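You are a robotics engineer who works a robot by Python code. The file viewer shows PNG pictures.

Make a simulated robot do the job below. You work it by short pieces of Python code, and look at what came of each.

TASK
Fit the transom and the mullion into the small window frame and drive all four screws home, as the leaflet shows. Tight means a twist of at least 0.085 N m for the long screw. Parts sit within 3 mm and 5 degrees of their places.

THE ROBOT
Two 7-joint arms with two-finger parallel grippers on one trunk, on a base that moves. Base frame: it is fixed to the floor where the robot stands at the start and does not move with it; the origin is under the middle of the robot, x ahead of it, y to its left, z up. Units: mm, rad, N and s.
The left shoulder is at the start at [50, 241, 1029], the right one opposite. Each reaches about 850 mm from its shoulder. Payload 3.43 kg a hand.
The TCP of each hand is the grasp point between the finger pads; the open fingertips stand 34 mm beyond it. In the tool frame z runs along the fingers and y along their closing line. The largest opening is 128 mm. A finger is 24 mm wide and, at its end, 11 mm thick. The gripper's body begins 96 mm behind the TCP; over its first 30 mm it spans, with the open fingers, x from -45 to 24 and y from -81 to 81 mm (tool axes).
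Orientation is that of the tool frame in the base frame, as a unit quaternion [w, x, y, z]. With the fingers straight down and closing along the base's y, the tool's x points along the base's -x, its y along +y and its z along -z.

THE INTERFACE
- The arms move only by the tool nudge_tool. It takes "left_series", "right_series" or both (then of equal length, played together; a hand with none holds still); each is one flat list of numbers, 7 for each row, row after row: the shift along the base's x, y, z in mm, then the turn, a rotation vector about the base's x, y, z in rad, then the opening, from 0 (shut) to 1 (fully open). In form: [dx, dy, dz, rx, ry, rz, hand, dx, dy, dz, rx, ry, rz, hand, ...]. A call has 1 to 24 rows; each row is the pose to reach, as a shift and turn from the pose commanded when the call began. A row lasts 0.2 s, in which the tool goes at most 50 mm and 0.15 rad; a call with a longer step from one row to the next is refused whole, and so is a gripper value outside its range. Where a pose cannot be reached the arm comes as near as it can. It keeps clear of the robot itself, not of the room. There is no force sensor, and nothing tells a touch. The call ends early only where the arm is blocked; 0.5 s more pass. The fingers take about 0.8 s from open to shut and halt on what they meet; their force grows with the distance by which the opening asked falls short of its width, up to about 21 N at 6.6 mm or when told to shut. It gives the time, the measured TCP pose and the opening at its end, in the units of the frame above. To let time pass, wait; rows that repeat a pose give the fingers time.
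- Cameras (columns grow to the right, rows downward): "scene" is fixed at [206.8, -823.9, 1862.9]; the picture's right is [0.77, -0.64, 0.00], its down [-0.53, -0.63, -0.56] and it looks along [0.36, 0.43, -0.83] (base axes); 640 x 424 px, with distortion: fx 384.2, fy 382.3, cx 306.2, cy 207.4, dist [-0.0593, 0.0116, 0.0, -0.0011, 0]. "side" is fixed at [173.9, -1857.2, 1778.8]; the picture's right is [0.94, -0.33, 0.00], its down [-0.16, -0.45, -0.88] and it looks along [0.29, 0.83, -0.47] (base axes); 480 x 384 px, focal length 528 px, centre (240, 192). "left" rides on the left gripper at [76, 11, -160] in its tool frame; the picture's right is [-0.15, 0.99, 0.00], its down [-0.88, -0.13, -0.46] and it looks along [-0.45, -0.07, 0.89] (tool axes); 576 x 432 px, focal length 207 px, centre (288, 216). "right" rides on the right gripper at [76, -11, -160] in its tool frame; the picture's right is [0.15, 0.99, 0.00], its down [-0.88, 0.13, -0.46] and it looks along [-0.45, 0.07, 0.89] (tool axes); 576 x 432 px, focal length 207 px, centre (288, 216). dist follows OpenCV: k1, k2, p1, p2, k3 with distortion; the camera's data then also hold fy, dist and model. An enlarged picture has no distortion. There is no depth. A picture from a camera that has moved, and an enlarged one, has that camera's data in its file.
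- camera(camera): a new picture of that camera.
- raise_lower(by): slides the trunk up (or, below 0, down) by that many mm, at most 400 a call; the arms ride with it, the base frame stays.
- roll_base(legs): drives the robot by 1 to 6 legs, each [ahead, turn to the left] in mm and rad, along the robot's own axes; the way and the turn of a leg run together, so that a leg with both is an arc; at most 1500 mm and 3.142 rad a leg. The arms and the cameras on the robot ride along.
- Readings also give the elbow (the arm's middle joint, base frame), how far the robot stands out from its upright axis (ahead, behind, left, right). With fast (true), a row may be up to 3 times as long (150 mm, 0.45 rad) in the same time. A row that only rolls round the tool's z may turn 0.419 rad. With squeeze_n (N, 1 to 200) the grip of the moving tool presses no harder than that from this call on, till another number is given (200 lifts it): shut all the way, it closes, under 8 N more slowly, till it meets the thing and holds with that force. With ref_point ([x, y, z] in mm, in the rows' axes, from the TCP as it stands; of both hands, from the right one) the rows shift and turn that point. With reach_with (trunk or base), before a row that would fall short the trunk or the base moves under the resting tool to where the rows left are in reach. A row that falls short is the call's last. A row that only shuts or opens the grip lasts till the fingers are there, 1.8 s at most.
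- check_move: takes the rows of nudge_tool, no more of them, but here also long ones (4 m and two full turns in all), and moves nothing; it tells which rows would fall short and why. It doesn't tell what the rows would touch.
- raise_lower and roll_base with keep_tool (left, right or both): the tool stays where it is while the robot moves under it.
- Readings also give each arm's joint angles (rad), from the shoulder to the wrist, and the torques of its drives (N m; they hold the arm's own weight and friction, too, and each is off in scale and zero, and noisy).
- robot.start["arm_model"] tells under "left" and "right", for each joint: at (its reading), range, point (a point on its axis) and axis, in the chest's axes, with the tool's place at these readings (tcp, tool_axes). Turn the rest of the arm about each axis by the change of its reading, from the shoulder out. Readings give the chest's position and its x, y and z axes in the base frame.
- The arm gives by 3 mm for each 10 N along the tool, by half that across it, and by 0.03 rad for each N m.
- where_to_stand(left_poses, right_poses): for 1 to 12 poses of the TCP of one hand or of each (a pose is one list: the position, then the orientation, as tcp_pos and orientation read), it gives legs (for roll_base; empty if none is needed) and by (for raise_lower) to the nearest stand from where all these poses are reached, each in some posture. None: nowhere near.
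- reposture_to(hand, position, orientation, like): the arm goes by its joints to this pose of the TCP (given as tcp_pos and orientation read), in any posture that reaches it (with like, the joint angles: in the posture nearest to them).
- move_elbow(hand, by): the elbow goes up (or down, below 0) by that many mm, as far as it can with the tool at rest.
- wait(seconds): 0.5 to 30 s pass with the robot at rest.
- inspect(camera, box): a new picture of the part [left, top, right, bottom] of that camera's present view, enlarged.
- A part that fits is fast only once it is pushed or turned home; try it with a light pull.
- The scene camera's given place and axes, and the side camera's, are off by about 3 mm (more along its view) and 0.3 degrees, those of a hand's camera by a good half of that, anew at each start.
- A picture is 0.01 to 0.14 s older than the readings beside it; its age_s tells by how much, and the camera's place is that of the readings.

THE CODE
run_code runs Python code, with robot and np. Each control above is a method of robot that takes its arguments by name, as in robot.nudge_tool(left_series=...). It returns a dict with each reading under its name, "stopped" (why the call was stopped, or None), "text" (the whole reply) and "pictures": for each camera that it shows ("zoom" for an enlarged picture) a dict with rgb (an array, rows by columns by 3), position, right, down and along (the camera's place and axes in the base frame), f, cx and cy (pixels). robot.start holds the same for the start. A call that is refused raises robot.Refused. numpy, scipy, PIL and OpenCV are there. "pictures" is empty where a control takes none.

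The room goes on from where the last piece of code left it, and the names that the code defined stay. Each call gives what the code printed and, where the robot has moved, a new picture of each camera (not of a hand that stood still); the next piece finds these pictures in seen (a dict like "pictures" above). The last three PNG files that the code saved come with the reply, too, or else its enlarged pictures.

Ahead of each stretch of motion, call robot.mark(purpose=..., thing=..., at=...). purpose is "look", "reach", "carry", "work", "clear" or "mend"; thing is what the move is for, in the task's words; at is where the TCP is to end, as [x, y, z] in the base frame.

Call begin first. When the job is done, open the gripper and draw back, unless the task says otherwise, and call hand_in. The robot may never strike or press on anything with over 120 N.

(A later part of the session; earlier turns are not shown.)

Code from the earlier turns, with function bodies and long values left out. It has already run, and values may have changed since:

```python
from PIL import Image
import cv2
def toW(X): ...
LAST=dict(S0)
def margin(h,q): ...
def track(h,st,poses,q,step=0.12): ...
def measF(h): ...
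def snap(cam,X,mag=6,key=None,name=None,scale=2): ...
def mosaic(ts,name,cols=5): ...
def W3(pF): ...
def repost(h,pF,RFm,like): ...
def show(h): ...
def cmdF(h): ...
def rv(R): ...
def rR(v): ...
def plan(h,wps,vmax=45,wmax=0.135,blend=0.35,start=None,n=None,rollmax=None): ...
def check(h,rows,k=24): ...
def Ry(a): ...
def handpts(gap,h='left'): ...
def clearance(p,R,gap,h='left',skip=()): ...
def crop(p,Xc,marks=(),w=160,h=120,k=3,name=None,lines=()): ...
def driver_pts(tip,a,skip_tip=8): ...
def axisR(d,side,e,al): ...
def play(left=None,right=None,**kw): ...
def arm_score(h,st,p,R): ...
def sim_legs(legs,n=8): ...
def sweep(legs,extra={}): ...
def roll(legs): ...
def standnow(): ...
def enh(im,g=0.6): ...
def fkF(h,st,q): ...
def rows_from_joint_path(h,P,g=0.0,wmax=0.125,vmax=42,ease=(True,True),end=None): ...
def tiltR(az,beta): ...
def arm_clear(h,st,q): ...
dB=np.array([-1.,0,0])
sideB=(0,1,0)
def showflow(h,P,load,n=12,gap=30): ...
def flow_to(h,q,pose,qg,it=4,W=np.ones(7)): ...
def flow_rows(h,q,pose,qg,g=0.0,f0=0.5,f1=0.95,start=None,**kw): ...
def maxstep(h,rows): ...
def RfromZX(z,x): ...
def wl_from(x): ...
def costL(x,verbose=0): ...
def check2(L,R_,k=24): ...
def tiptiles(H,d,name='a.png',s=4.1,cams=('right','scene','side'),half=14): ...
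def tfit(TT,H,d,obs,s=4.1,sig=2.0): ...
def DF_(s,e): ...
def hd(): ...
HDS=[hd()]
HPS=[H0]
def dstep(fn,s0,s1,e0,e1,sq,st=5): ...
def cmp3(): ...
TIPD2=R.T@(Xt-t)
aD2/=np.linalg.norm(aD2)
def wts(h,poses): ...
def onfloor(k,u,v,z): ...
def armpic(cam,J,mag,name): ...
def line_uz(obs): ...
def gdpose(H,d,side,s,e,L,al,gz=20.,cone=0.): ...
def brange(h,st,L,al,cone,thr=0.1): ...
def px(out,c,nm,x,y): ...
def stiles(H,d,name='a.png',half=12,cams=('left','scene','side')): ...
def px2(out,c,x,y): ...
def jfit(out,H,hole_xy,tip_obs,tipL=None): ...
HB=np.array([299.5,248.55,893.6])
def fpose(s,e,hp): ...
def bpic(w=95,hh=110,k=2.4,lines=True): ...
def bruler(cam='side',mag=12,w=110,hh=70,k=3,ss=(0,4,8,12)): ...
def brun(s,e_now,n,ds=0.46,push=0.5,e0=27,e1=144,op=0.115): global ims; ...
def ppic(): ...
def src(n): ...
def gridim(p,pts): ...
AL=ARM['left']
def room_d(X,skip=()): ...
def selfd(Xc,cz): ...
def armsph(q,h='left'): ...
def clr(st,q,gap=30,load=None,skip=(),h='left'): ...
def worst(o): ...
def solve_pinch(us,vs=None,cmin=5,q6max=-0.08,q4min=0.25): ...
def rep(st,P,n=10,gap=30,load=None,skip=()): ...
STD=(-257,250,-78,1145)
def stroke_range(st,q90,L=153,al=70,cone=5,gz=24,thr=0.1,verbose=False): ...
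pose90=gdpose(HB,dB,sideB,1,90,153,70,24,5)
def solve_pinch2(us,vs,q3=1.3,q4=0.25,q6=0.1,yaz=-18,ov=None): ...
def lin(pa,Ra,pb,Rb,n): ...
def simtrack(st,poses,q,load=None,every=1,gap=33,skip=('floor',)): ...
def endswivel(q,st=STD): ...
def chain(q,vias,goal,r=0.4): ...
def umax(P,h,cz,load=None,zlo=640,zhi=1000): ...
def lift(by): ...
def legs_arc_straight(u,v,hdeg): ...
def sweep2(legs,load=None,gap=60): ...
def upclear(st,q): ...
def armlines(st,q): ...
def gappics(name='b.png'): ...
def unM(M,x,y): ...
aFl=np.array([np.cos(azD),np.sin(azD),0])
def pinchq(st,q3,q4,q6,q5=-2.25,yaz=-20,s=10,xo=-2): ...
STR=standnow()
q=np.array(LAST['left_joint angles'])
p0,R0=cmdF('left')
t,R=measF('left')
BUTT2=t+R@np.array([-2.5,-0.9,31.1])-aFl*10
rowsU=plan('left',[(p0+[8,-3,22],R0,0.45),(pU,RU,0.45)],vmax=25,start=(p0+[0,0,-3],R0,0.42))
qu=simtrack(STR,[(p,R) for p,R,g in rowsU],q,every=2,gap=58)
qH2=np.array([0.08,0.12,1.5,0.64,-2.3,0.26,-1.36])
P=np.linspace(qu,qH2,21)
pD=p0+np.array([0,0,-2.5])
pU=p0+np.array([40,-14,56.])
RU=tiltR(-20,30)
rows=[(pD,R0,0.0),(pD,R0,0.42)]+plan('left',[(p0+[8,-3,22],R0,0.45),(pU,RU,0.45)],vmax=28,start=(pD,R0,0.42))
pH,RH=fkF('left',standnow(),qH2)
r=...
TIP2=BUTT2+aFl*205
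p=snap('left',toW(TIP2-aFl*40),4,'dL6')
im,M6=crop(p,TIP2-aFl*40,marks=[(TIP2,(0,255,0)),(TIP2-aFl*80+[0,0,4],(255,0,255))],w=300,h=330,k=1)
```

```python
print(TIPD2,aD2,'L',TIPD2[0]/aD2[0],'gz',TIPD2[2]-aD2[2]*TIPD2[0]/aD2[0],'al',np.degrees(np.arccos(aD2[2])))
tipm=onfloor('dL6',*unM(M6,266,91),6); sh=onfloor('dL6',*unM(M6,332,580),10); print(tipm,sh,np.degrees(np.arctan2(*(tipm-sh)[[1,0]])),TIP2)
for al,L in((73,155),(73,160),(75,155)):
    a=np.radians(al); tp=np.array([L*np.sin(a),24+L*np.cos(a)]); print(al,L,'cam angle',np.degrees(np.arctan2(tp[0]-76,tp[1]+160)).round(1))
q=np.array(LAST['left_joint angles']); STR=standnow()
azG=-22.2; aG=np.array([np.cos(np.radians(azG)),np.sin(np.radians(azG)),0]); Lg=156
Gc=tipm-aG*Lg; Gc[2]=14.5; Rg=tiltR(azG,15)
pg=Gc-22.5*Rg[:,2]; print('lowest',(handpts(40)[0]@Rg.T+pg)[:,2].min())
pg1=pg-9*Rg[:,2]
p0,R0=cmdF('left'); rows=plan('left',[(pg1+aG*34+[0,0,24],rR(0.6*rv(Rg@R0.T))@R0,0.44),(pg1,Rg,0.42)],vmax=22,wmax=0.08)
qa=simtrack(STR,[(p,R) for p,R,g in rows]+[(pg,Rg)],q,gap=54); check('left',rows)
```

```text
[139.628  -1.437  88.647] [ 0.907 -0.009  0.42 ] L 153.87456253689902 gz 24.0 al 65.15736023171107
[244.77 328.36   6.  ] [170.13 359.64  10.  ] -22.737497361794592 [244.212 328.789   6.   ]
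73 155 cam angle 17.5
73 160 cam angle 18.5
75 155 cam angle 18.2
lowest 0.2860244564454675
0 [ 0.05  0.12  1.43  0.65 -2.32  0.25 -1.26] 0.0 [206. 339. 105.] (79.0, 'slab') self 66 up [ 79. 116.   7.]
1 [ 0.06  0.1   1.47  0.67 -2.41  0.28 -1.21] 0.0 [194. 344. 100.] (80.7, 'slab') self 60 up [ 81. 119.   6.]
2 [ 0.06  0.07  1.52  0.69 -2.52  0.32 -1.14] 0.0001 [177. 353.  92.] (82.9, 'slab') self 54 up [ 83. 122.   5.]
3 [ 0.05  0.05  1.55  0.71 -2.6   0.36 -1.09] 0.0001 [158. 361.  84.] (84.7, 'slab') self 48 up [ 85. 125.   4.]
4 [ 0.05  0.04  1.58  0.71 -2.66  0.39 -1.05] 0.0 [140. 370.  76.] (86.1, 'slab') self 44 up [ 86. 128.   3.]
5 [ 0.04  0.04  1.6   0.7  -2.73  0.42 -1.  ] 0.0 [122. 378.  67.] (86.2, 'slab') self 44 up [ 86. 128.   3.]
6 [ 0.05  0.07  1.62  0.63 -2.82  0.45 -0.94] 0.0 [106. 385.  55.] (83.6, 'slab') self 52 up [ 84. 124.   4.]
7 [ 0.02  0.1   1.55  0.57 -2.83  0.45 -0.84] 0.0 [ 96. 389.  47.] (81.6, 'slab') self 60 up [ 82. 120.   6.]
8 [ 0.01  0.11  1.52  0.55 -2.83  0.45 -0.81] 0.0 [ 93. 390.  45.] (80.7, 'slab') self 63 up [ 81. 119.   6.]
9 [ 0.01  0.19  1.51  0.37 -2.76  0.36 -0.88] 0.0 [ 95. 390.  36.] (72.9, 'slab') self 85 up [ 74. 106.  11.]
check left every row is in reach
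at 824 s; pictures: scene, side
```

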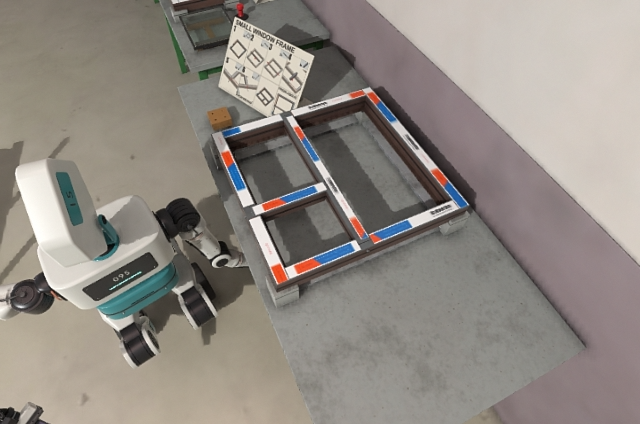

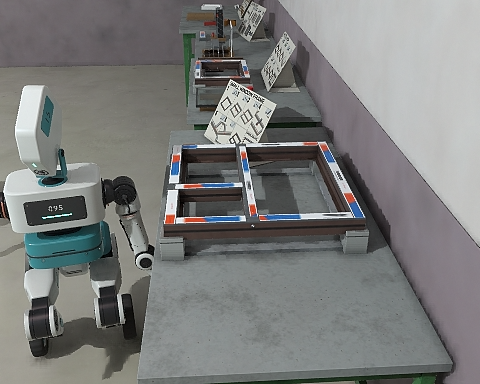

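```python
azG=-22.5; aG=np.array([np.cos(np.radians(azG)),np.sin(np.radians(azG)),0]); Lg=154
Gc=tipm-aG*Lg; Gc[2]=14.5
for tilt,rl in((16,0),(16,-2.5),(16,2.5)):
    Rg=rR(aG*np.radians(rl))@tiltR(azG,tilt); pg=Gc-23.8*Rg[:,2]; print('tilt',tilt,rl,'lowest',(handpts(40)[0]@Rg.T+pg)[:,2].min().round(1),Rg[:,2].round(2))
    pg1=pg-6*Rg[:,2]
    rows=plan('left',[(pg1+aG*60+[0,0,22],rR(0.45*rv(Rg@R0.T))@R0,0.45),(pg1,Rg,0.42)],vmax=20,wmax=0.08)
    qa=simtrack(STR,[(p,R) for p,R,g in rows]+[(pg,Rg)],q,gap=54,every=2)
```

```text
tilt 16 0 lowest 1.4 [ 0.25 -0.11 -0.96]
1 [ 0.05  0.12  1.45  0.62 -2.35  0.26 -1.25] 0.0 [194. 345.  95.] (78.9, 'slab') self 66 up [ 79. 116.   7.]
3 [ 0.03  0.12  1.48  0.56 -2.42  0.28 -1.2 ] 0.0001 [163. 361.  74.] (78.7, 'slab') self 68 up [ 79. 116.   7.]
5 [ 0.03  0.12  1.53  0.53 -2.61  0.34 -1.06] 0.0001 [131. 376.  57.] (79.1, 'slab') self 67 up [ 79. 116.   7.]
7 [ 0.02  0.12  1.57  0.52 -2.78  0.41 -0.92] 0.0001 [100. 389.  45.] (79.3, 'slab') self 67 up [ 80. 117.   7.]
9 [ 0.02  0.18  1.56  0.39 -2.74  0.36 -0.96] 0.0001 [ 96. 390.  37.] (73.8, 'slab') self 83 up [ 75. 107.  10.]
tilt 16 -2.5 lowest 0.0 [ 0.24 -0.14 -0.96]
1 [ 0.04  0.12  1.44  0.62 -2.33  0.26 -1.25] 0.0 [194. 346.  95.] (78.7, 'slab') self 67 up [ 79. 116.   7.]
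3 [ 0.02  0.13  1.46  0.55 -2.37  0.29 -1.22] 0.0 [164. 362.  74.] (78.0, 'slab') self 71 up [ 78. 114.   8.]
5 [ 0.01  0.14  1.49  0.51 -2.52  0.36 -1.09] 0.0001 [131. 377.  57.] (77.8, 'slab') self 72 up [ 78. 114.   8.]
7 [-0.01  0.15  1.51  0.47 -2.65  0.43 -0.97] 0.0001 [100. 390.  45.] (77.2, 'slab') self 75 up [ 78. 113.   8.]
9 [-0.    0.23  1.52  0.31 -2.58  0.37 -1.05] 0.0001 [ 97. 391.  37.] (70.3, 'slab') self 92 up [ 73. 101.  13.]
tilt 16 2.5 lowest 0.0 [ 0.27 -0.07 -0.96]
1 [ 0.05  0.12  1.45  0.62 -2.36  0.25 -1.24] 0.0 [193. 345.  95.] (79.1, 'slab') self 66 up [ 79. 116.   7.]
3 [ 0.04  0.12  1.49  0.57 -2.46  0.27 -1.18] 0.0 [163. 360.  74.] (79.2, 'slab') self 66 up [ 79. 116.   7.]
5 [ 0.05  0.1   1.57  0.55 -2.69  0.32 -1.04] 0.0 [130. 374.  57.] (80.1, 'slab') self 63 up [ 80. 118.   6.]
7 [-0.01  0.1   1.39  0.54 -2.83  0.37 -0.7 ] 0.0001 [ 99. 387.  45.] (81.6, 'slab') self 61 up [ 82. 120.   5.]
9 [-0.02  0.16  1.32  0.43 -2.78  0.32 -0.69] 0.0 [ 96. 389.  37.] (76.6, 'slab') self 77 up [ 77. 112.   9.]
at 824 s; pictures: none, as the robot has not moved
```

```python
Rg=rR(aG*np.radians(-1))@tiltR(azG,16); pg=Gc-23.8*Rg[:,2]; pg1=pg-6*Rg[:,2]
rows=plan('left',[(pg1+aG*60+[0,0,22],rR(0.45*rv(Rg@R0.T))@R0,0.45),(pg1,Rg,0.40)],vmax=20,wmax=0.08)
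r=play(left=rows); show('left')
t,R=measF('left'); print('lowest',(handpts(51)[0]@R.T+t)[:,2].min().round(1),'Gc in tool',((Gc-t)@R).round(1))
B3=Gc-aG*(205-Lg)
p=snap('left',toW(Gc),3,'dL7'); im,M7=crop(p,Gc,marks=[(B3,(0,255,0)),(Gc,(255,0,255)),(Gc+aG*50,(255,0,255))],w=500,h=400,k=1); Image.fromarray(enh(im,0.7)).save('a.png')
p=snap('left',toW(tipm),6,'dL8'); im,M8=crop(p,tipm-aG*8,marks=[(tipm,(0,255,0))],w=200,h=200,k=1.5); Image.fromarray(enh(im,0.7)).save('b.png')
```

```text
left t=826.0 pos [ 95.9 391.3  43. ] gap 51.1 q [-0.03  0.14  1.41  0.49 -2.67  0.42 -0.85] elbow [-121.  398.  524.] | meas-cmd [ 0.8  0.4 -0.1] [-0.001 -0.003 -0.003] tq [0.08, 5.79, 0.45, 3.65, 0.39, -0.26, 0.07] chest [95.4, 18.0, 829.4]
lowest 6.4 Gc in tool [-0.6  0.7 29.5]
at 826 s; pictures: scene, left, side, a.png, b.png
```

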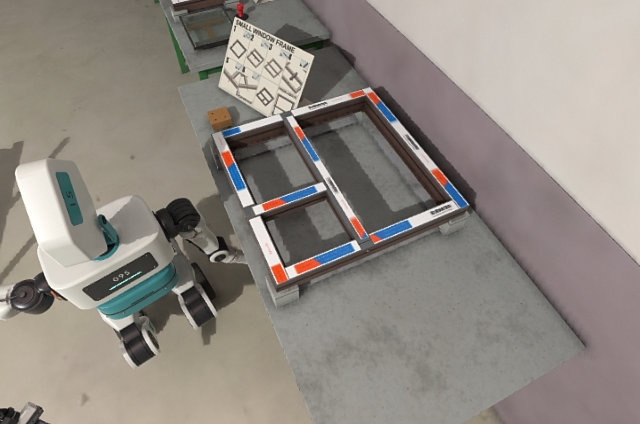

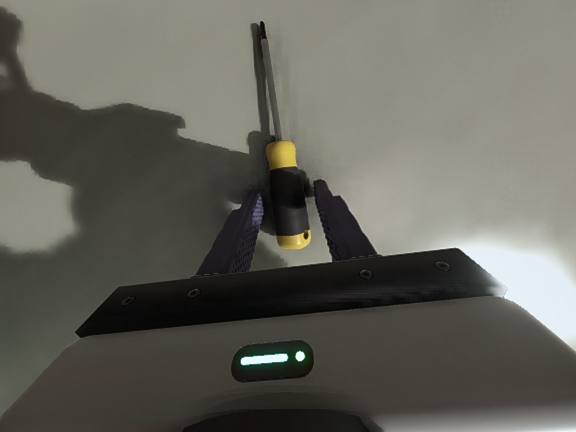

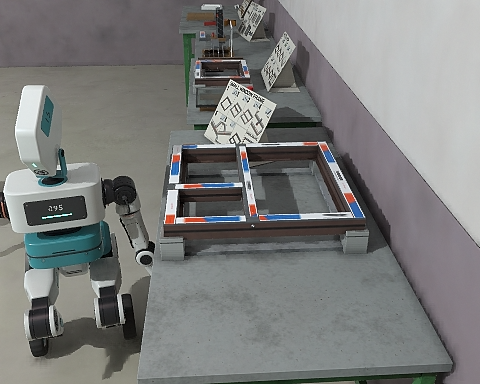

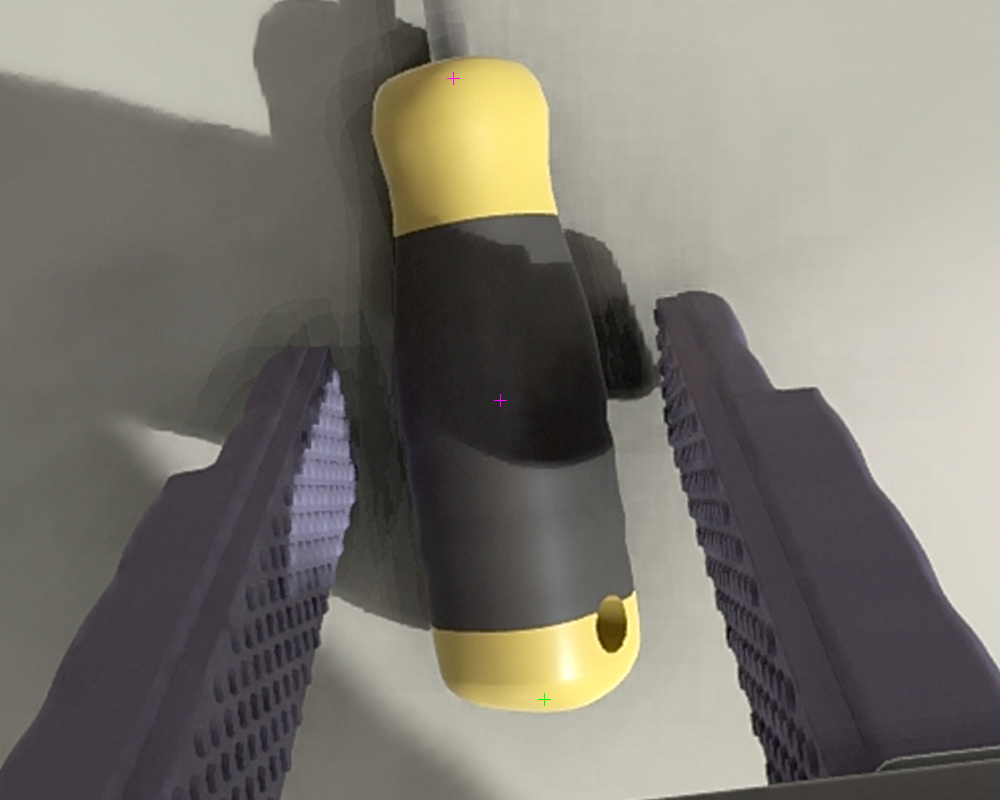

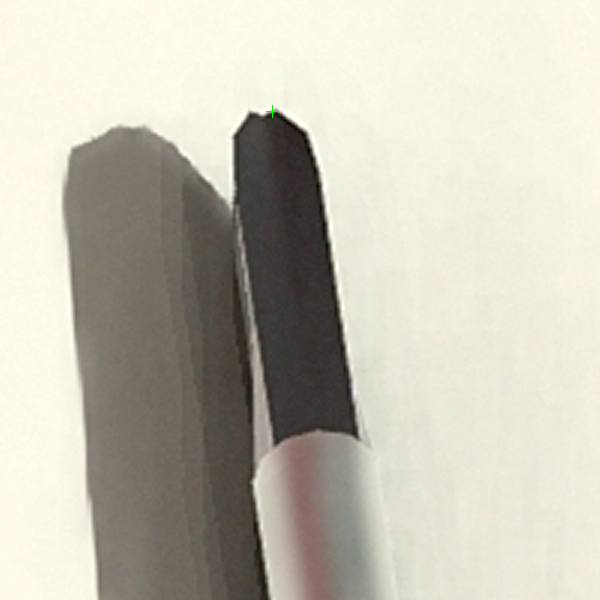

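```python
pg2=pg1+5*Rg[:,2]+0.6*Rg[:,1]
r=play(left=[(pg1+0.6*(pg2-pg1),Rg,0.36),(pg2,Rg,0.33),(pg2,Rg,0.0)],squeeze_n=200); show('left')
t,R=measF('left'); print('lowest',(handpts(31)[0]@R.T+t)[:,2].min().round(1),'Gc in tool',((Gc-t)@R).round(1)); TG_,RG_=t.copy(),R.copy()
p=snap('left',toW(Gc),3,'dL9'); im,M9=crop(p,Gc,marks=[(B3,(0,255,0)),(Gc,(255,0,255)),(Gc+aG*50,(255,0,255))],w=500,h=400,k=1); Image.fromarray(enh(im,0.7)).save('a.png')
p=snap('left',toW(tipm),6,'dL10'); im,M10=crop(p,tipm-aG*8,marks=[(tipm,(0,255,0))],w=200,h=200,k=1.5); Image.fromarray(enh(im,0.5)).save('b.png')
```

```text
left t=827.7 pos [ 96.9 390.4  38.6] gap 33.1 q [-0.02  0.18  1.41  0.4  -2.62  0.37 -0.9 ] elbow [-107.  397.  528.] | meas-cmd [0.8 0.6 0.3] [-0.001 -0.003 -0.003] tq [0.52, 6.05, -0.03, 3.19, 0.33, -0.12, 0.08] chest [95.4, 18.0, 829.4]
lowest 2.1 Gc in tool [-0.6  0.3 24.9]
at 828 s; pictures: scene, left, side, a.png, b.png
```

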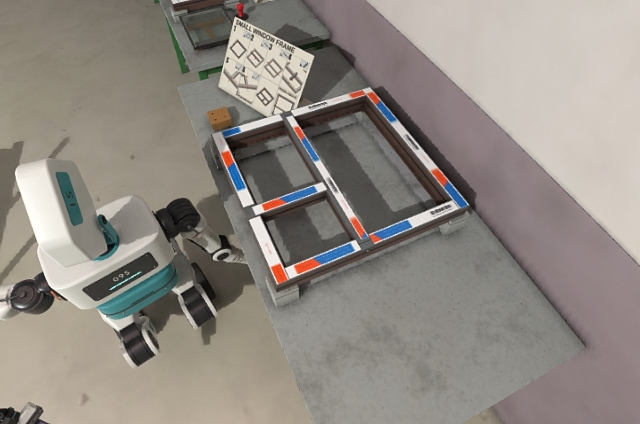

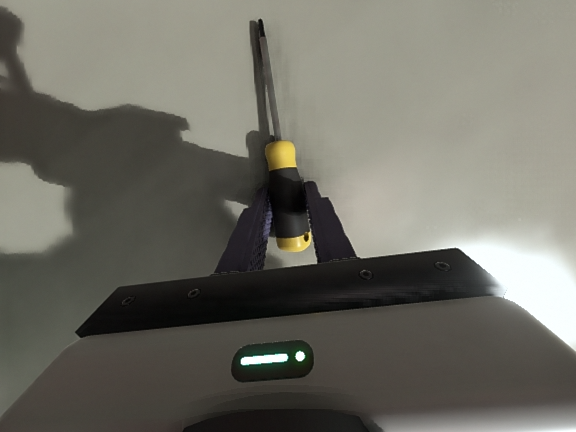

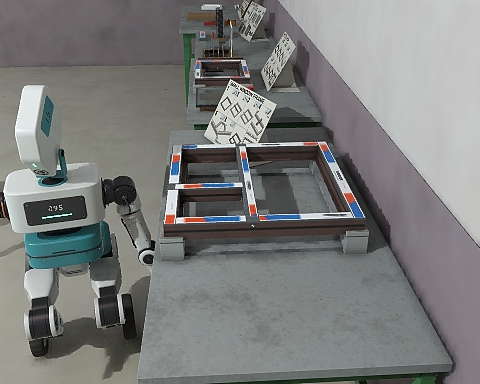

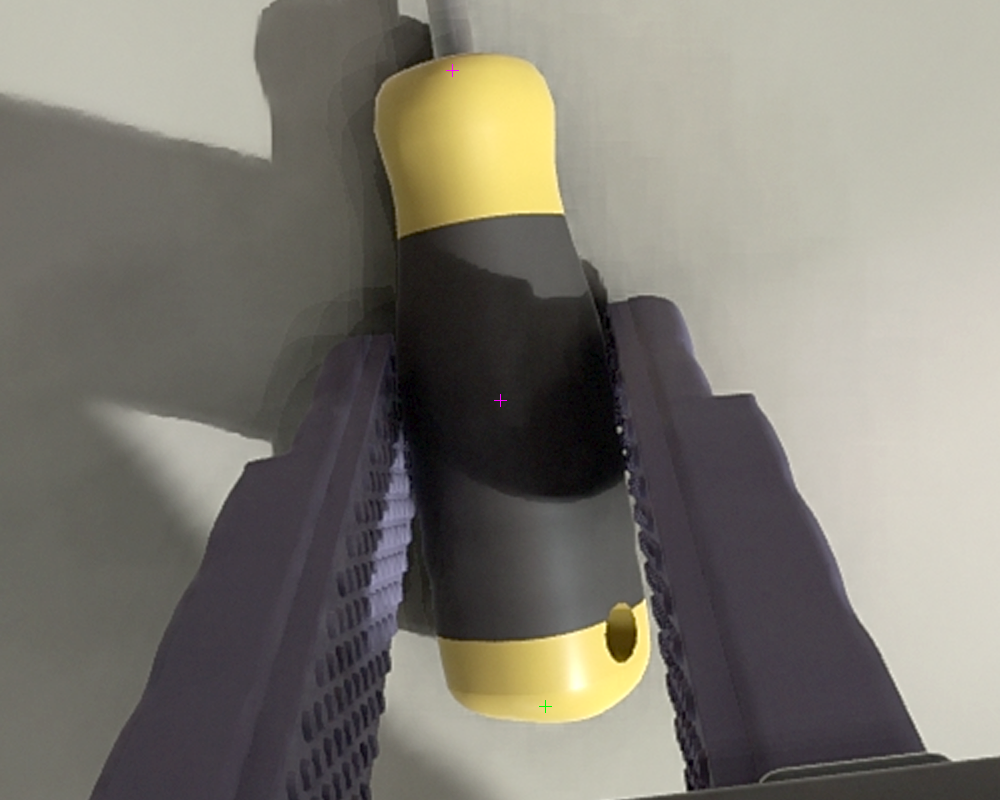

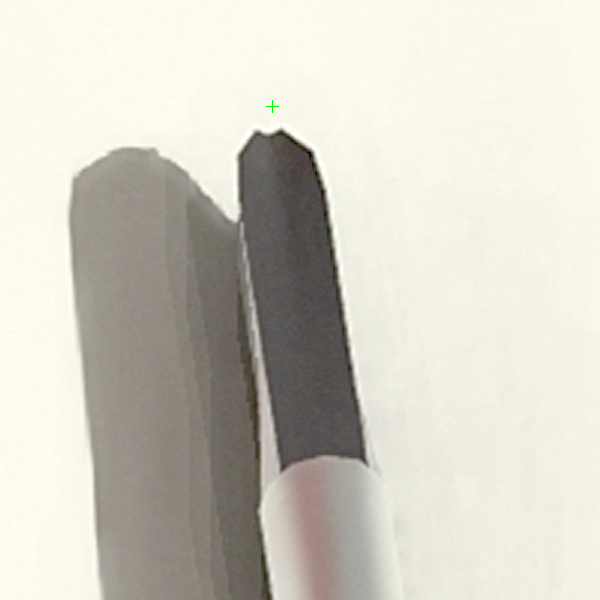

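```python
tipm2=onfloor('dL10',*unM(M10,268,131),6); TIPL=(tipm2-TG_)@RG_; GL=np.array([0,0.9,24.9]); aL=(TIPL-GL); print(tipm2,TIPL.round(1),np.linalg.norm(aL).round(1)); aL/=np.linalg.norm(aL); print(aL.round(3),np.degrees(np.arccos(aL[2])))
DRVL=driver_pts(TIPL,aL,0)
legsB=[[-222.0,np.radians(78.1)]]
q=np.array(LAST['left_joint angles']); st=standnow()
for dz in(40,):
    W={}
    for s in sim_legs(legsB,16):
        s=(*s[:3],s[3]+dz)
        for k,d in clr(s,q,33,DRVL).items(): W[k]=min(W.get(k,1e9),round(d))
    print(np.round(s,1),W)
for cz in(870,950,1050,1145): print(cz,worst(clr((*s[:3],cz),q,33,DRVL,skip=('floor',))))
```

```text
[244.01 329.05   6.  ] [144.   -0.7  75.6] 152.7
[ 0.943 -0.011  0.332] 70.58494159610281
[-586.8  509.2    0.   869.4] {'slab': 79, 'apron': 109, 'frame': 106, 'block': 276, 'leg1': 794, 'leg2': 68, 'leaf': 445, 'floor': 40, 'self': 83}
870 (82.6, 'self')
950 (82.6, 'self')
1050 (82.6, 'self')
1145 (82.6, 'self')
at 828 s; pictures: none, as the robot has not moved
```

```python
robot.mark(purpose="carry",thing="screwdriver",at=W3(pose90[0]))
r=lift(45); show('left')
if 32<LAST['left_finger_gap']<34.5 or 28<LAST['left_finger_gap']<32:
    r=roll(legsB); show('left')
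    if not r.get('stopped'):
        r=lift(1146-standnow()[3]); show('left')
```

```text
[-426.1  380.   -78.1  874.2] [-46.0, 355.0] [385.0, 280.0, 553.0, 595.0] []
left t=828.9 pos [ 96.8 389.2  83.1] gap 33.1 q [-0.03  0.18  1.37  0.39 -2.59  0.36 -0.89] elbow [-107.  401.  575.] | meas-cmd [ 0.7 -0.5 -0. ] [-0.005 -0.    -0.006] tq [-0.3, 5.7, 0.17, 3.99, 0.22, -0.25, 0.17] chest [96.5, 17.7, 874.2]
stand [-585.8  510.6   -0.1  873.9] []
left t=832.9 pos [-484.8 1023.5   82.6] gap 33.1 q [-0.02  0.18  1.36  0.4  -2.6   0.37 -0.87] elbow [-540.  827.  570.] | meas-cmd [ 1.4  0.1 -0.5] [-0.    -0.001 -0.004] tq [-0.15, 6.59, 0.45, 3.45, 0.39, -0.2, 0.1] chest [-22.7, 186.1, 873.9]
[-586.   509.7   -0.1 1146.2] [-318.0, 83.0] [385.0, 280.0, 553.0, 595.0] []
left t=836.6 pos [-484.8 1022.4  355.9] gap 33.1 q [-0.02  0.18  1.38  0.41 -2.62  0.37 -0.87] elbow [-539.  826.  844.] | meas-cmd [ 1.3 -0.9  0.5] [-0.005 -0.002 -0.   ] tq [-0.22, 5.95, -0.09, 4.19, 0.25, -0.24, 0.15] chest [-23.1, 185.3, 1146.2]
at 837 s; pictures: scene, right, left, side
```

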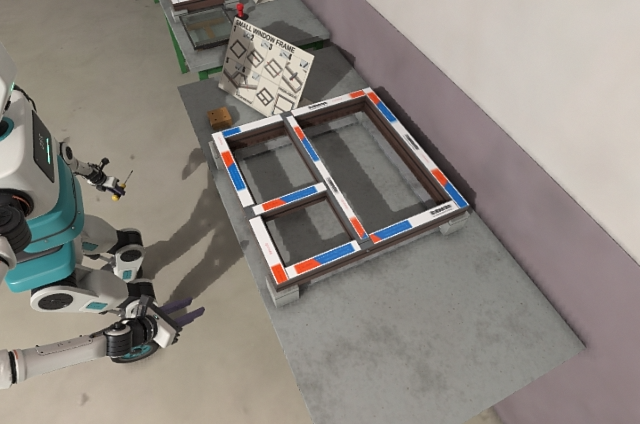

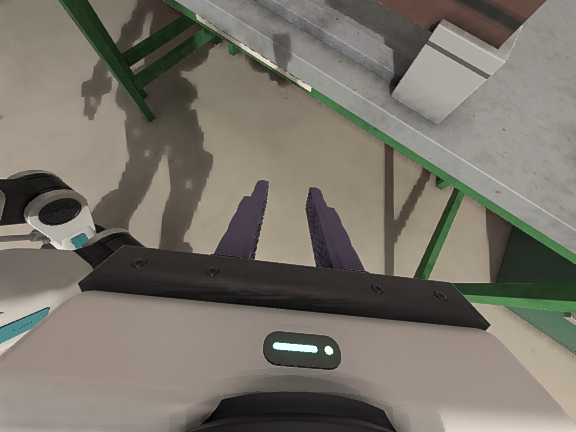

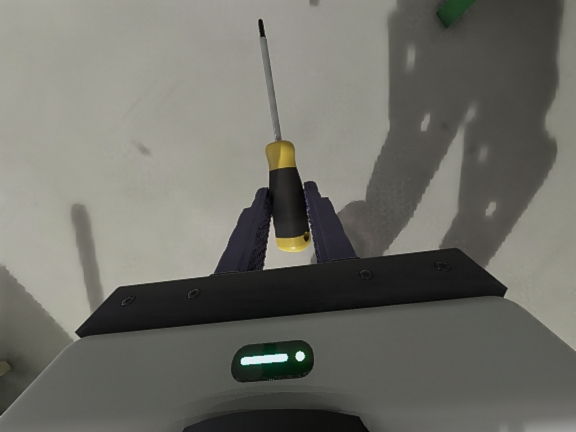

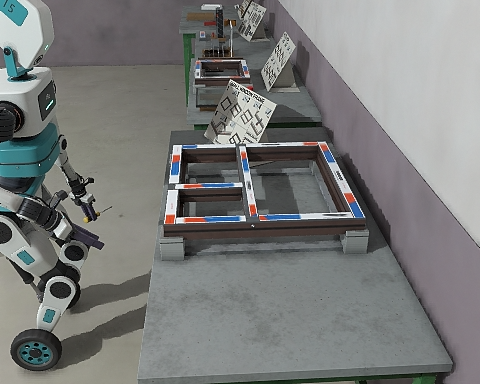

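```python
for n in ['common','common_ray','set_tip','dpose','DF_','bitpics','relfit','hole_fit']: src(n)
t,R=measF('left'); X=t+R@(TIPL-aL*6)
ims=[]
acc=[]
for i in range(4):
    p=snap('left',toW(X),6,'bitL'); im,Mb=crop(p,X,w=110,h=160,k=2.5); acc.append(im.astype(np.float32))
im=np.mean(acc,0); g=im.mean(2); lo,hi=np.percentile(g,2),np.percentile(g,2)+22
e2=(255*np.clip((im-lo)/(hi-lo),0,1)).astype(np.uint8)
mosaic([enh(im.astype(np.uint8),0.5),e2],'a.png',2)
mosaic([cv2.resize(h_,(400,420)) for h_ in HDS[:1]+HDS[-4:-2]],'b.png',3); mosaic([cv2.resize(h_,(400,400)) for h_ in HPS[:1]+HPS[-4:-2]],'c.png',3)
```

```text
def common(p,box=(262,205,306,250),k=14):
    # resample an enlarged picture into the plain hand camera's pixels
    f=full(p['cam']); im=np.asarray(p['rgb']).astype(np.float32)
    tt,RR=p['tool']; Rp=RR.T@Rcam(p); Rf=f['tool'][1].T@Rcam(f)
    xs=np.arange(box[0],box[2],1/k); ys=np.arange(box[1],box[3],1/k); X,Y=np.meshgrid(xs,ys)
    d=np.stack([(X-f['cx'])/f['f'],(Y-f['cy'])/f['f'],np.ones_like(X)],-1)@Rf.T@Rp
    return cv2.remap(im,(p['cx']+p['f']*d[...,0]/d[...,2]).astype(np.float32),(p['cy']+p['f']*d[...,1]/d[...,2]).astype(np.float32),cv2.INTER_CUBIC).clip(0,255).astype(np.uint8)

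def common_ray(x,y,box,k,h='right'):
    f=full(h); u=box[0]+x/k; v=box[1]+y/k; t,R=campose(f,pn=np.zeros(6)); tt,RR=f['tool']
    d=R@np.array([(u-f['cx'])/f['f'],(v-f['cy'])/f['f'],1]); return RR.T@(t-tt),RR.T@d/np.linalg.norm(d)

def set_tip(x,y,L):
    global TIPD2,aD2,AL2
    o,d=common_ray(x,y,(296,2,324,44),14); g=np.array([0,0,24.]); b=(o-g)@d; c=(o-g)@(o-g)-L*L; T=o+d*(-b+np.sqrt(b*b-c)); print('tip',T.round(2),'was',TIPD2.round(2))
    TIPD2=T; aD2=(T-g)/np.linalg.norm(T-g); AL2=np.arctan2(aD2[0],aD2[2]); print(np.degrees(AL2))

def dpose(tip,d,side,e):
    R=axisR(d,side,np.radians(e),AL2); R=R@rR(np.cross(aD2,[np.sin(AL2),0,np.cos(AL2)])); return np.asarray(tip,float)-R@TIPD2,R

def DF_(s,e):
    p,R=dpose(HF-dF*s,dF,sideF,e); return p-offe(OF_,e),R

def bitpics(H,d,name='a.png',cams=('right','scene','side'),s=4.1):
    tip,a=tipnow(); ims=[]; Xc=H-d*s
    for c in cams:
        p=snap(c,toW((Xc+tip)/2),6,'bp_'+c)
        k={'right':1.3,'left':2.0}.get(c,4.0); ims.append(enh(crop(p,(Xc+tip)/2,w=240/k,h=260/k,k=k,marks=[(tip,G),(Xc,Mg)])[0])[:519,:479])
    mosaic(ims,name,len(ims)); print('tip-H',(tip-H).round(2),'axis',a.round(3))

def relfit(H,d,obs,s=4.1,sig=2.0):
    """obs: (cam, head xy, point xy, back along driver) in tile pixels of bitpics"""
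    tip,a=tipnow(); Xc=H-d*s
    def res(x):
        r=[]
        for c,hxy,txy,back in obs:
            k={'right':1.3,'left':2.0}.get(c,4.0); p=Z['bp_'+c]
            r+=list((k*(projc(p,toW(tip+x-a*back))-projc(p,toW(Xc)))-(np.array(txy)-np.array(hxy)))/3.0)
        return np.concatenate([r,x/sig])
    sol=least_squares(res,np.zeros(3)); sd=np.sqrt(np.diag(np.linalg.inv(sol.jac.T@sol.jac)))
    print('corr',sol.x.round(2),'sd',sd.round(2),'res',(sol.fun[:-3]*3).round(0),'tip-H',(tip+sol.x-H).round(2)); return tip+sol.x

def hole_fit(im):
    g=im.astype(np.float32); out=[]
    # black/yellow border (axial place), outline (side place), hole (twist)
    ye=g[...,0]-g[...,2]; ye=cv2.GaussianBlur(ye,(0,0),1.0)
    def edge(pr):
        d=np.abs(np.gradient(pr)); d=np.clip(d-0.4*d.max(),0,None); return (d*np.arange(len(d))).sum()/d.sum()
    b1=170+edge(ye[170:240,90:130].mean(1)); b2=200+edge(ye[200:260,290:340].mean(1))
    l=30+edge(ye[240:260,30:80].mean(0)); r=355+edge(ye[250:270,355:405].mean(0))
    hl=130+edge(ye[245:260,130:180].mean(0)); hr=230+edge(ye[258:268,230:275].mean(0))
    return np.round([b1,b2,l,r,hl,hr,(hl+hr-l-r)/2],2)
at 837 s; pictures: a.png, b.png, c.png
```

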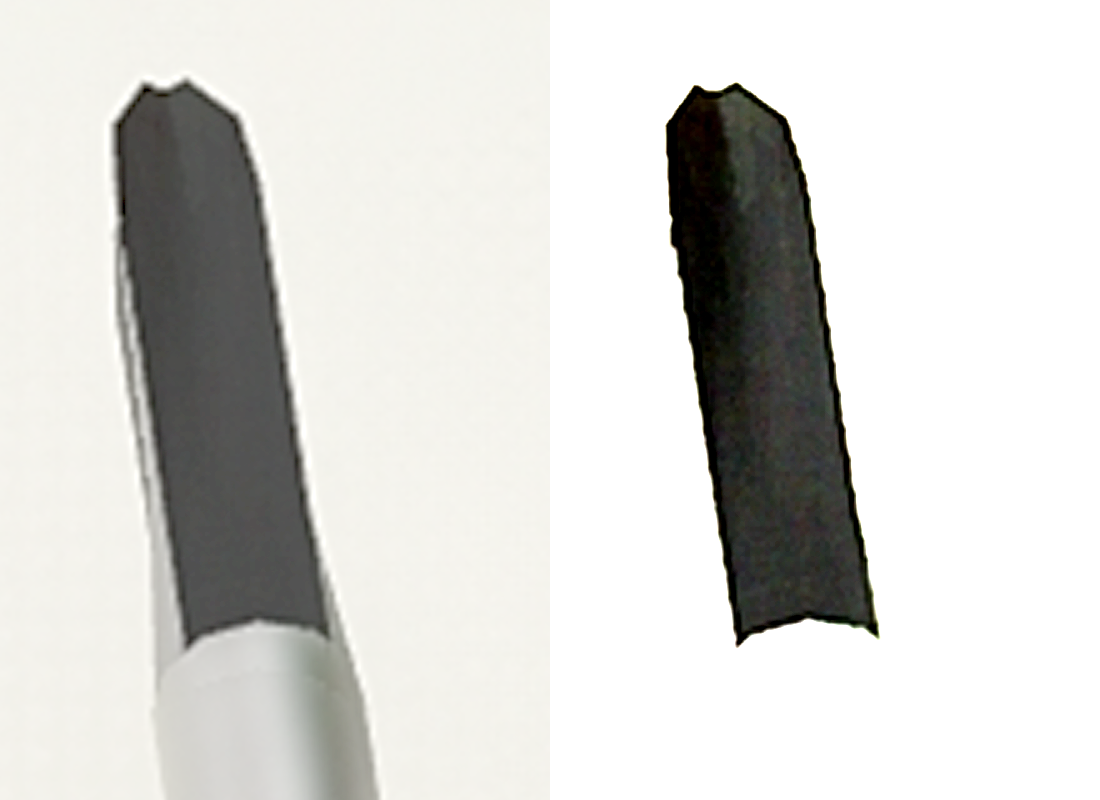

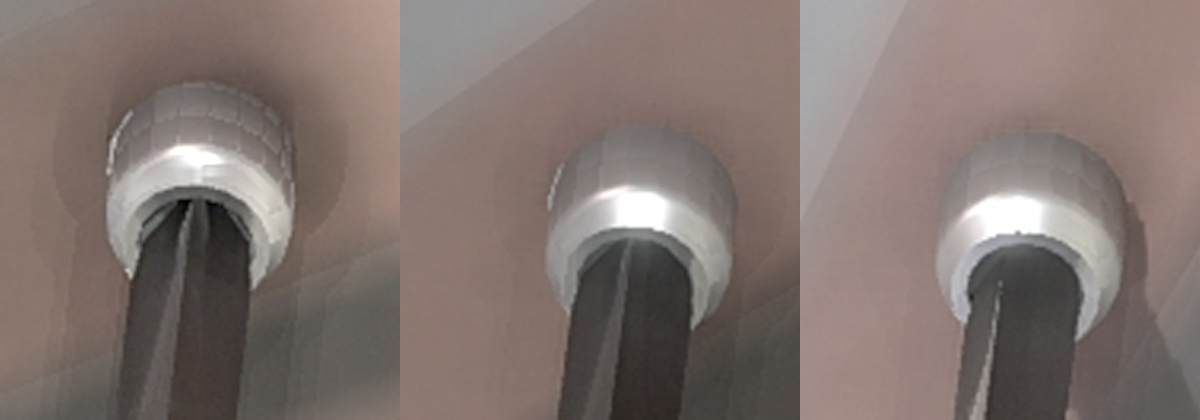

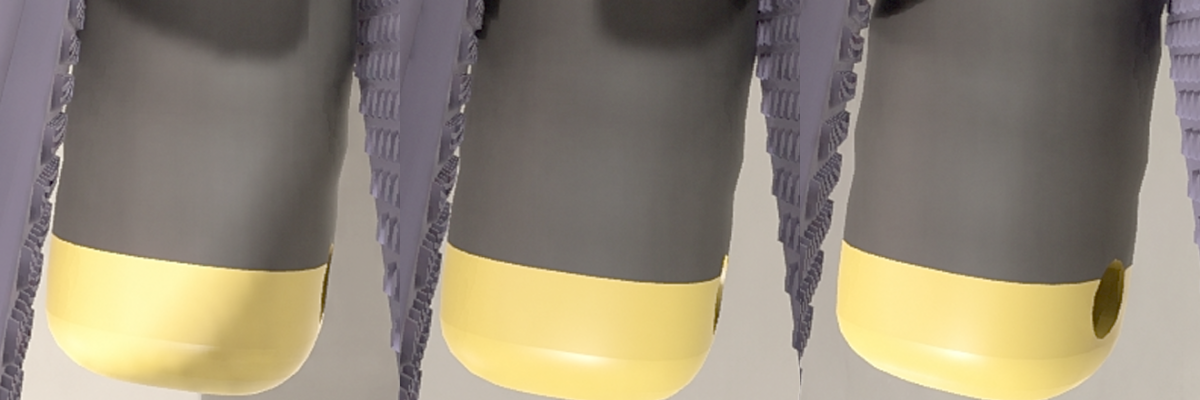

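```python
CONE=2.5; OB_=np.zeros(3)
def DB(s,e):
    al=np.arctan2(aL[0],aL[2]); R=axisR(dB,sideB,np.radians(e),al)@Ry(-np.radians(CONE))@rR(np.cross(aL,[np.sin(al),0,np.cos(al)]))
    return HB-dB*s-R@TIPL-OB_,R
def srangeB(st,q0,e0=80,verbose=False):
    ext=[]
    for seq in(range(e0,165,5),range(e0,10,-5)):
        P=[DB(1,e) for e in seq]; tr=track('left',st,P,q0.copy()); last=e0
        for e,(p,R),(q,er) in zip(seq,P,tr):
            cl=min(clearance(p,R,33,'left')); ac=arm_clear('left',st,q)
            if verbose and e%10==0: print(e,q.round(2),cl,ac)
            if er>3e-3 or cl[0]<12 or margin('left',q).min()<0.1 or q[3]<0.35 or ac[0]<20: break
            last=e
        ext.append(last)
    return ext[1],ext[0]
STD=(-257,250,-78,1146)
Q,m,E=arm_score('left',STD,*DB(1,80))
for i in range(5,18): print(i,Q[0,i].round(2),E[i].round(0),srangeB(STD,Q[0,i]))
```

```text
5 [ 2.36  0.86  1.99  1.09 -2.86 -1.34 -0.07] [ 259.  167. 1274.] (80, 80)
6 [ 2.3   0.84  1.97  1.09 -2.78 -1.36 -0.12] [ 258.  156. 1268.] (80, 80)
7 [ 2.24  0.82  1.94  1.09 -2.7  -1.38 -0.16] [ 257.  145. 1262.] (70, 120)
8 [ 2.17  0.81  1.91  1.09 -2.61 -1.4  -0.2 ] [ 257.  136. 1254.] (50, 130)
9 [ 2.11  0.8   1.87  1.09 -2.53 -1.42 -0.24] [ 256.  127. 1246.] (30, 140)
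10 [ 2.05  0.78  1.84  1.09 -2.45 -1.45 -0.28] [ 255.  118. 1237.] (30, 140)
11 [ 1.99  0.77  1.81  1.09 -2.38 -1.48 -0.31] [ 254.  111. 1227.] (30, 140)
12 [ 1.93  0.76  1.78  1.09 -2.3  -1.52 -0.34] [ 254.  104. 1217.] (30, 140)
13 [ 1.87  0.75  1.74  1.09 -2.23 -1.55 -0.37] [ 253.   99. 1206.] (30, 135)
14 [ 1.81  0.75  1.71  1.09 -2.15 -1.59 -0.4 ] [ 253.   94. 1194.] (30, 135)
15 [ 1.75  0.74  1.68  1.09 -2.08 -1.63 -0.42] [ 252.   90. 1182.] (30, 130)
16 [ 1.69  0.74  1.64  1.09 -2.01 -1.67 -0.44] [ 252.   88. 1170.] (30, 130)
17 [ 1.63  0.73  1.61  1.09 -1.93 -1.71 -0.46] [ 252.   86. 1158.] (35, 125)
at 837 s; pictures: none, as the robot has not moved
```

```python
STG=standnow(); q=np.array(LAST['left_joint angles'])
poseB=DB(14,78); poseU=(poseB[0]+[0,0,85],poseB[1])
qB=track('left',STD,lin(*DB(1,80),*poseB,3),Q[0,11].copy())[-1][0]
qU=track('left',STD,lin(*poseB,*poseU,5),qB.copy())[-1][0]; print(qB.round(2),qU.round(2),poseU[0].round(0))
def endq5(qe):
    p,R=fkF('left',STD,qe); tr=track('left',STD,lin(p,R,*poseU,3)+lin(*poseU,*DB(1,80),4),qe.copy()); return tr[-1][0]
P=chain(q,[],qU); print('direct',len(P),P[-1].round(2),endq5(P[-1]).round(2),P[:,4].min().round(2),umax(P,STG[2],1146,DRVL)+round(STG[0]))
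rng=np.random.default_rng(1); out=[]
for k in range(50):
    via=np.array([rng.uniform(0.6,1.6),rng.uniform(0.3,1.0),rng.uniform(1.2,2.0),rng.uniform(0.45,0.9),rng.uniform(-2.6,-1.6),rng.uniform(-1.0,-0.1),rng.uniform(-1.4,-0.5)])
    P=chain(q,[via],qU,0.5); um=umax(P,STG[2],1146,DRVL)+round(STG[0]); T=np.array([AL.fk(x)[0] for x in P[::4]]); Lp=np.linalg.norm(np.diff(T,axis=0),axis=1).sum(); e5=endq5(P[-1])[4]
    cst=max(0,um+140)/20+max(0,-2.66-P[:,4].min())*20+abs(e5+2.36)*6+Lp/400
    out.append((cst,via,P,um,Lp,e5))
out.sort(key=lambda x:x[0])
for cst,via,P,um,Lp,e5 in out[:6]: print(round(cst,2),via.round(2),P[-1].round(2),P[:,4].min().round(2),um,round(Lp),len(P),round(e5,2))
Pu=out[0][2]; rep(STG,Pu,12,33,DRVL)
```

```text
[ 1.95  0.81  1.83  0.99 -2.39 -1.52 -0.26] [ 2.11  0.76  1.64  0.94 -2.43 -1.68 -0.28] [ 473.  241. 1008.]
direct 157 [ 1.96  0.77  1.52  0.94 -2.23 -1.77 -0.35] [ 1.82  0.75  1.72  1.09 -2.16 -1.58 -0.4 ] -2.62 -126
3.58 [ 1.52  0.88  1.91  0.75 -2.35 -0.31 -1.21] [ 2.06  0.76  1.6   0.94 -2.37 -1.7  -0.3 ] -2.62 -138 1272 177 -2.31
3.71 [ 1.14  0.62  1.97  0.88 -1.8  -0.4  -0.64] [ 1.96  0.77  1.52  0.94 -2.23 -1.77 -0.35] -2.62 -202 1011 170 -2.16
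3.73 [ 1.06  0.71  1.87  0.78 -2.23 -0.6  -1.07] [ 1.96  0.77  1.53  0.94 -2.24 -1.77 -0.34] -2.62 -209 1040 165 -2.17
3.74 [ 0.88  0.64  1.98  0.88 -1.88 -0.51 -1.15] [ 1.94  0.77  1.51  0.94 -2.21 -1.78 -0.35] -2.62 -234 981 175 -2.15
3.79 [ 1.46  0.9   1.9   0.66 -2.33 -0.99 -0.82] [ 1.97  0.77  1.53  0.94 -2.24 -1.76 -0.34] -2.62 -196 1071 164 -2.18
3.79 [ 1.42  0.78  1.83  0.54 -1.8  -0.83 -1.33] [ 1.96  0.77  1.53  0.94 -2.23 -1.76 -0.34] -2.62 -148 1059 181 -2.17
0 [-0.02  0.18  1.38  0.41 -2.62  0.37 -0.87] [-484. 1023.  356.] z [ 0.2  0.2 -1. ] (316.3, 'floor') self 82 marg 0.24
16 [ 0.22  0.3   1.38  0.47 -2.54  0.24 -0.86] [-308. 1172.  460.] z [ 0.4  0.5 -0.8] (263.4, 'leg2') self 106 marg 0.32
32 [ 0.47  0.43  1.4   0.53 -2.52  0.11 -0.82] [-202. 1303.  621.] z [ 0.4  0.7 -0.5] (175.9, 'slab') self 130 marg 0.34
48 [ 0.72  0.54  1.5   0.58 -2.56  0.01 -0.81] [-183. 1400.  779.] z [ 0.3  0.9 -0.3] (190.1, 'slab') self 150 marg 0.31
64 [ 0.97  0.64  1.63  0.63 -2.58 -0.09 -0.86] [-227. 1462.  895.] z [ 0.1  1.  -0.2] (249.7, 'slab') self 169 marg 0.29
80 [ 1.21  0.74  1.77  0.68 -2.57 -0.17 -0.94] [-298. 1495.  957.] z [-0.1  1.  -0.2] (318.2, 'slab') self 185 marg 0.29
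96 [ 1.36  0.75  1.75  0.72 -2.53 -0.41 -0.87] [-350. 1485.  977.] z [-0.3  0.9 -0.3] (348.9, 'slab') self 188 marg 0.33
112 [ 1.5   0.76  1.72  0.77 -2.49 -0.67 -0.76] [-392. 1454.  984.] z [-0.4  0.8 -0.5] (378.3, 'slab') self 189 marg 0.37
128 [ 1.65  0.76  1.69  0.81 -2.45 -0.92 -0.64] [-422. 1408.  984.] z [-0.5  0.6 -0.6] (407.1, 'slab') self 189 marg 0.41
144 [ 1.79  0.76  1.66  0.85 -2.42 -1.18 -0.53] [-436. 1351.  983.] z [-0.5  0.3 -0.8] (423.2, 'slab') self 188 marg 0.44
160 [ 1.93  0.76  1.63  0.9  -2.39 -1.44 -0.42] [-435. 1288.  989.] z [-0.4  0.  -0.9] (427.7, 'slab') self 188 marg 0.47
176 [ 2.06  0.76  1.6   0.94 -2.37 -1.7  -0.3 ] [-424. 1224. 1008.] z [-0.3 -0.2 -0.9] (423.8, 'slab') self 187 marg 0.31
at 837 s; pictures: none, as the robot has not moved
```

```python
rows=rows_from_joint_path('left',Pu,0.0,wmax=0.12,vmax=42); print(len(rows),maxstep('left',rows)); tx=check('left',rows)
n1=min(24,len(rows)-9)
if 'every row' in tx:
    r=play(left=rows[:n1],squeeze_n=200); show('left')
    qs=track('left',STG,[(p,R) for p,R,g in rows[:n1]],q.copy())[-1][0]; print('sim',qs.round(2))
```

```text
42 (np.float64(42.0), np.float64(0.12))
check left every row is in reach
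left t=842.0 pos [-319.6 1495.9  965.4] gap 33.1 q [ 1.22  0.75  1.71  0.68 -2.39 -0.27 -1.01] elbow [-337.  977. 1070.] | meas-cmd [1.2 0.5 0.1] [0.002 0.006 0.002] tq [8.88, 6.25, -5.0, 2.39, -0.13, 0.37, 0.08] chest [-23.0, 185.5, 1146.3]
sim [ 1.27  0.76  1.79  0.7  -2.6  -0.23 -0.91]
at 842 s; pictures: scene, left, side
```

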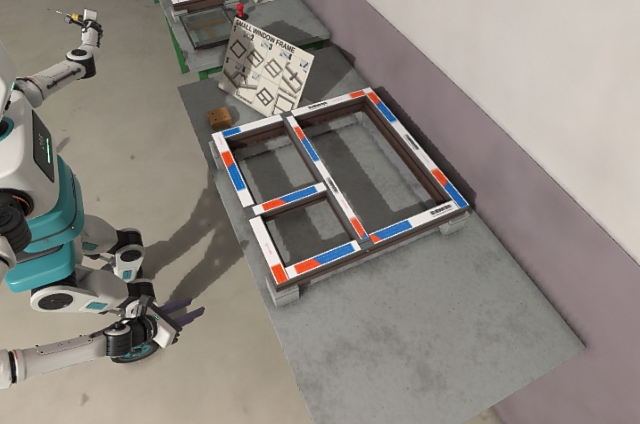

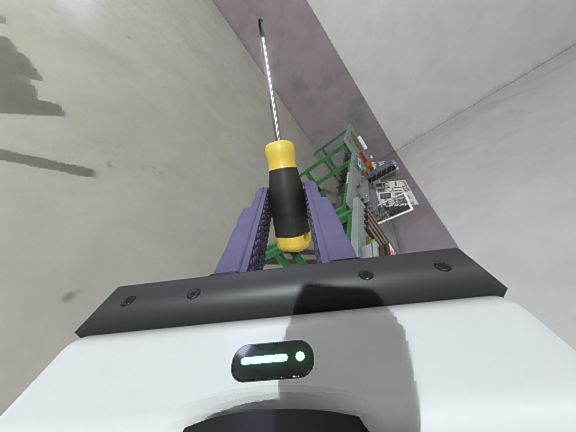

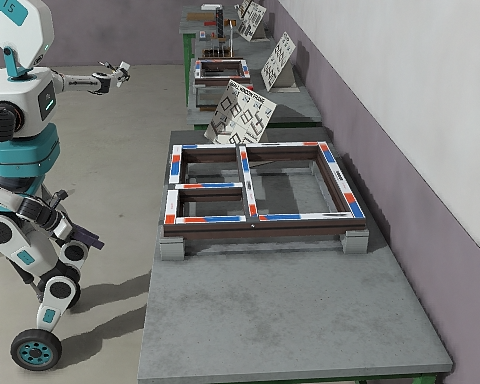

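```python
q=np.array(LAST['left_joint angles']); rng=np.random.default_rng(2); out=[]
for k in range(70):
    via=np.array([rng.uniform(1.5,2.4),rng.uniform(0.5,1.1),rng.uniform(1.2,2.0),rng.uniform(0.6,1.1),rng.uniform(-2.6,-1.8),rng.uniform(-1.2,-0.3),rng.uniform(-1.4,-0.2)])
    P=chain(q,[via] if k else [],qU,0.45); um=umax(P,STG[2],1146,DRVL)+round(STG[0]); T=np.array([AL.fk(x)[0] for x in P[::4]]); Lp=np.linalg.norm(np.diff(T,axis=0),axis=1).sum(); e5=endq5(P[-1])[4]
    cst=max(0,um+140)/20+max(0,-2.66-P[:,4].min())*20+abs(e5+2.36)*6+Lp/400+len(P)/200
    if k==0: print('direct',e5,Lp,len(P))
    out.append((cst,via,P,um,Lp,e5))
out.sort(key=lambda x:x[0])
for cst,via,P,um,Lp,e5 in out[:6]: print(round(cst,2),via.round(2),P[-1].round(2),P[:,4].min().round(2),um,round(Lp),len(P),round(e5,2))
Pu=out[0][2]; rep(STG,Pu,8,33,DRVL)
```

```text
direct -2.2105827780157044 315.1356478943594 92
1.82 [ 2.38  0.71  1.74  0.97 -2.39 -1.19 -0.33] [ 2.04  0.76  1.59  0.94 -2.34 -1.72 -0.31] -2.39 -234 321 103 -2.28
1.82 [ 2.24  0.57  1.97  1.07 -2.4  -0.62 -0.97] [ 2.06  0.76  1.6   0.94 -2.36 -1.7  -0.31] -2.39 -219 358 113 -2.3
1.87 [ 2.25  0.8   1.75  0.77 -2.18 -1.01 -1.28] [ 2.04  0.76  1.59  0.94 -2.34 -1.71 -0.32] -2.39 -236 326 111 -2.28
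1.89 [ 2.24  0.83  1.83  0.8  -1.82 -0.66 -0.24] [ 2.05  0.76  1.59  0.94 -2.35 -1.71 -0.31] -2.39 -236 365 116 -2.29
2.02 [ 2.39  0.65  1.68  0.82 -2.41 -1.14 -1.2 ] [ 2.04  0.76  1.58  0.94 -2.34 -1.72 -0.31] -2.39 -233 381 114 -2.28
2.04 [ 2.18  0.72  1.72  0.71 -2.58 -0.91 -0.47] [ 2.04  0.76  1.58  0.94 -2.33 -1.72 -0.31] -2.39 -233 400 102 -2.27
0 [ 1.22  0.75  1.71  0.68 -2.39 -0.27 -1.01] [-320. 1496.  966.] z [-0.1  1.  -0.3] (330.0, 'slab') self 187 marg 0.47
15 [ 1.41  0.74  1.69  0.74 -2.32 -0.46 -0.91] [-337. 1481.  991.] z [-0.2  0.9 -0.4] (360.6, 'slab') self 187 marg 0.54
29 [ 1.6   0.73  1.67  0.79 -2.27 -0.63 -0.81] [-349. 1458. 1005.] z [-0.3  0.8 -0.5] (393.7, 'slab') self 186 marg 0.59
44 [ 1.78  0.72  1.64  0.84 -2.21 -0.82 -0.7 ] [-354. 1425. 1013.] z [-0.3  0.7 -0.7] (418.4, 'slab') self 184 marg 0.65
58 [ 1.95  0.71  1.62  0.89 -2.16 -1.   -0.59] [-351. 1387. 1021.] z [-0.2  0.5 -0.9] (425.0, 'slab') self 182 marg 0.7
73 [ 2.09  0.71  1.6   0.93 -2.15 -1.21 -0.47] [-353. 1339. 1023.] z [-0.1  0.3 -1. ] (416.8, 'slab') self 180 marg 0.71
87 [ 2.07  0.74  1.59  0.94 -2.24 -1.46 -0.39] [-389. 1282. 1006.] z [-0.2  0.  -1. ] (411.1, 'slab') self 184 marg 0.55
102 [ 2.04  0.76  1.59  0.94 -2.34 -1.72 -0.31] [-425. 1221. 1008.] z [-0.3 -0.2 -0.9] (423.5, 'slab') self 187 marg 0.29
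at 842 s; pictures: none, as the robot has not moved
```

```python
rows=rows_from_joint_path('left',Pu,0.0,wmax=0.12,vmax=42); print(len(rows),maxstep('left',rows)); tx=check('left',rows)
if 'every row' in tx:
    r=play(left=rows,squeeze_n=200); show('left'); q=np.array(LAST['left_joint angles']); print(endq5(q).round(2))
legs=legs_arc_straight(-256,249,-78); print(legs); sweep2(legs,DRVL,33); sweep(legs,{'left':DRVL})
```

```text
22 (np.float64(28.6), np.float64(0.12))
check left every row is in reach
left t=846.8 pos [-426.  1221.3 1007.3] gap 33.1 q [ 2.04  0.76  1.58  0.94 -2.33 -1.72 -0.32] elbow [-345.  980. 1240.] | meas-cmd [-0.6  0.5 -0.3] [0.    0.003 0.001] tq [6.79, -6.56, -4.44, -2.92, -0.15, -0.51, 0.13] chest [-23.1, 185.3, 1146.0]
[ 1.91  0.76  1.76  1.09 -2.27 -1.53 -0.36]
[[463.470663433756, -1.3635545161905966], [-9.46373102726827, 0.0]]
end [-255.7  248.2  -78.3 1146. ] {'l slab': 187, 'l frame': 57, 'l block': 162, 'l leaf': 8, 'l self': 187, 'r slab': 176}
end [-255.5  248.   -78.3 1146. ] {'left': (45.7, 'leaf'), 'left arm': (177.6, 'leaf'), 'left load': (14.0, 'leaf'), 'right': (191.2, 'table'), 'right arm': (485.70000000000005, 'jFR'), 'body_u': -50}
at 847 s; pictures: scene, left, side
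```

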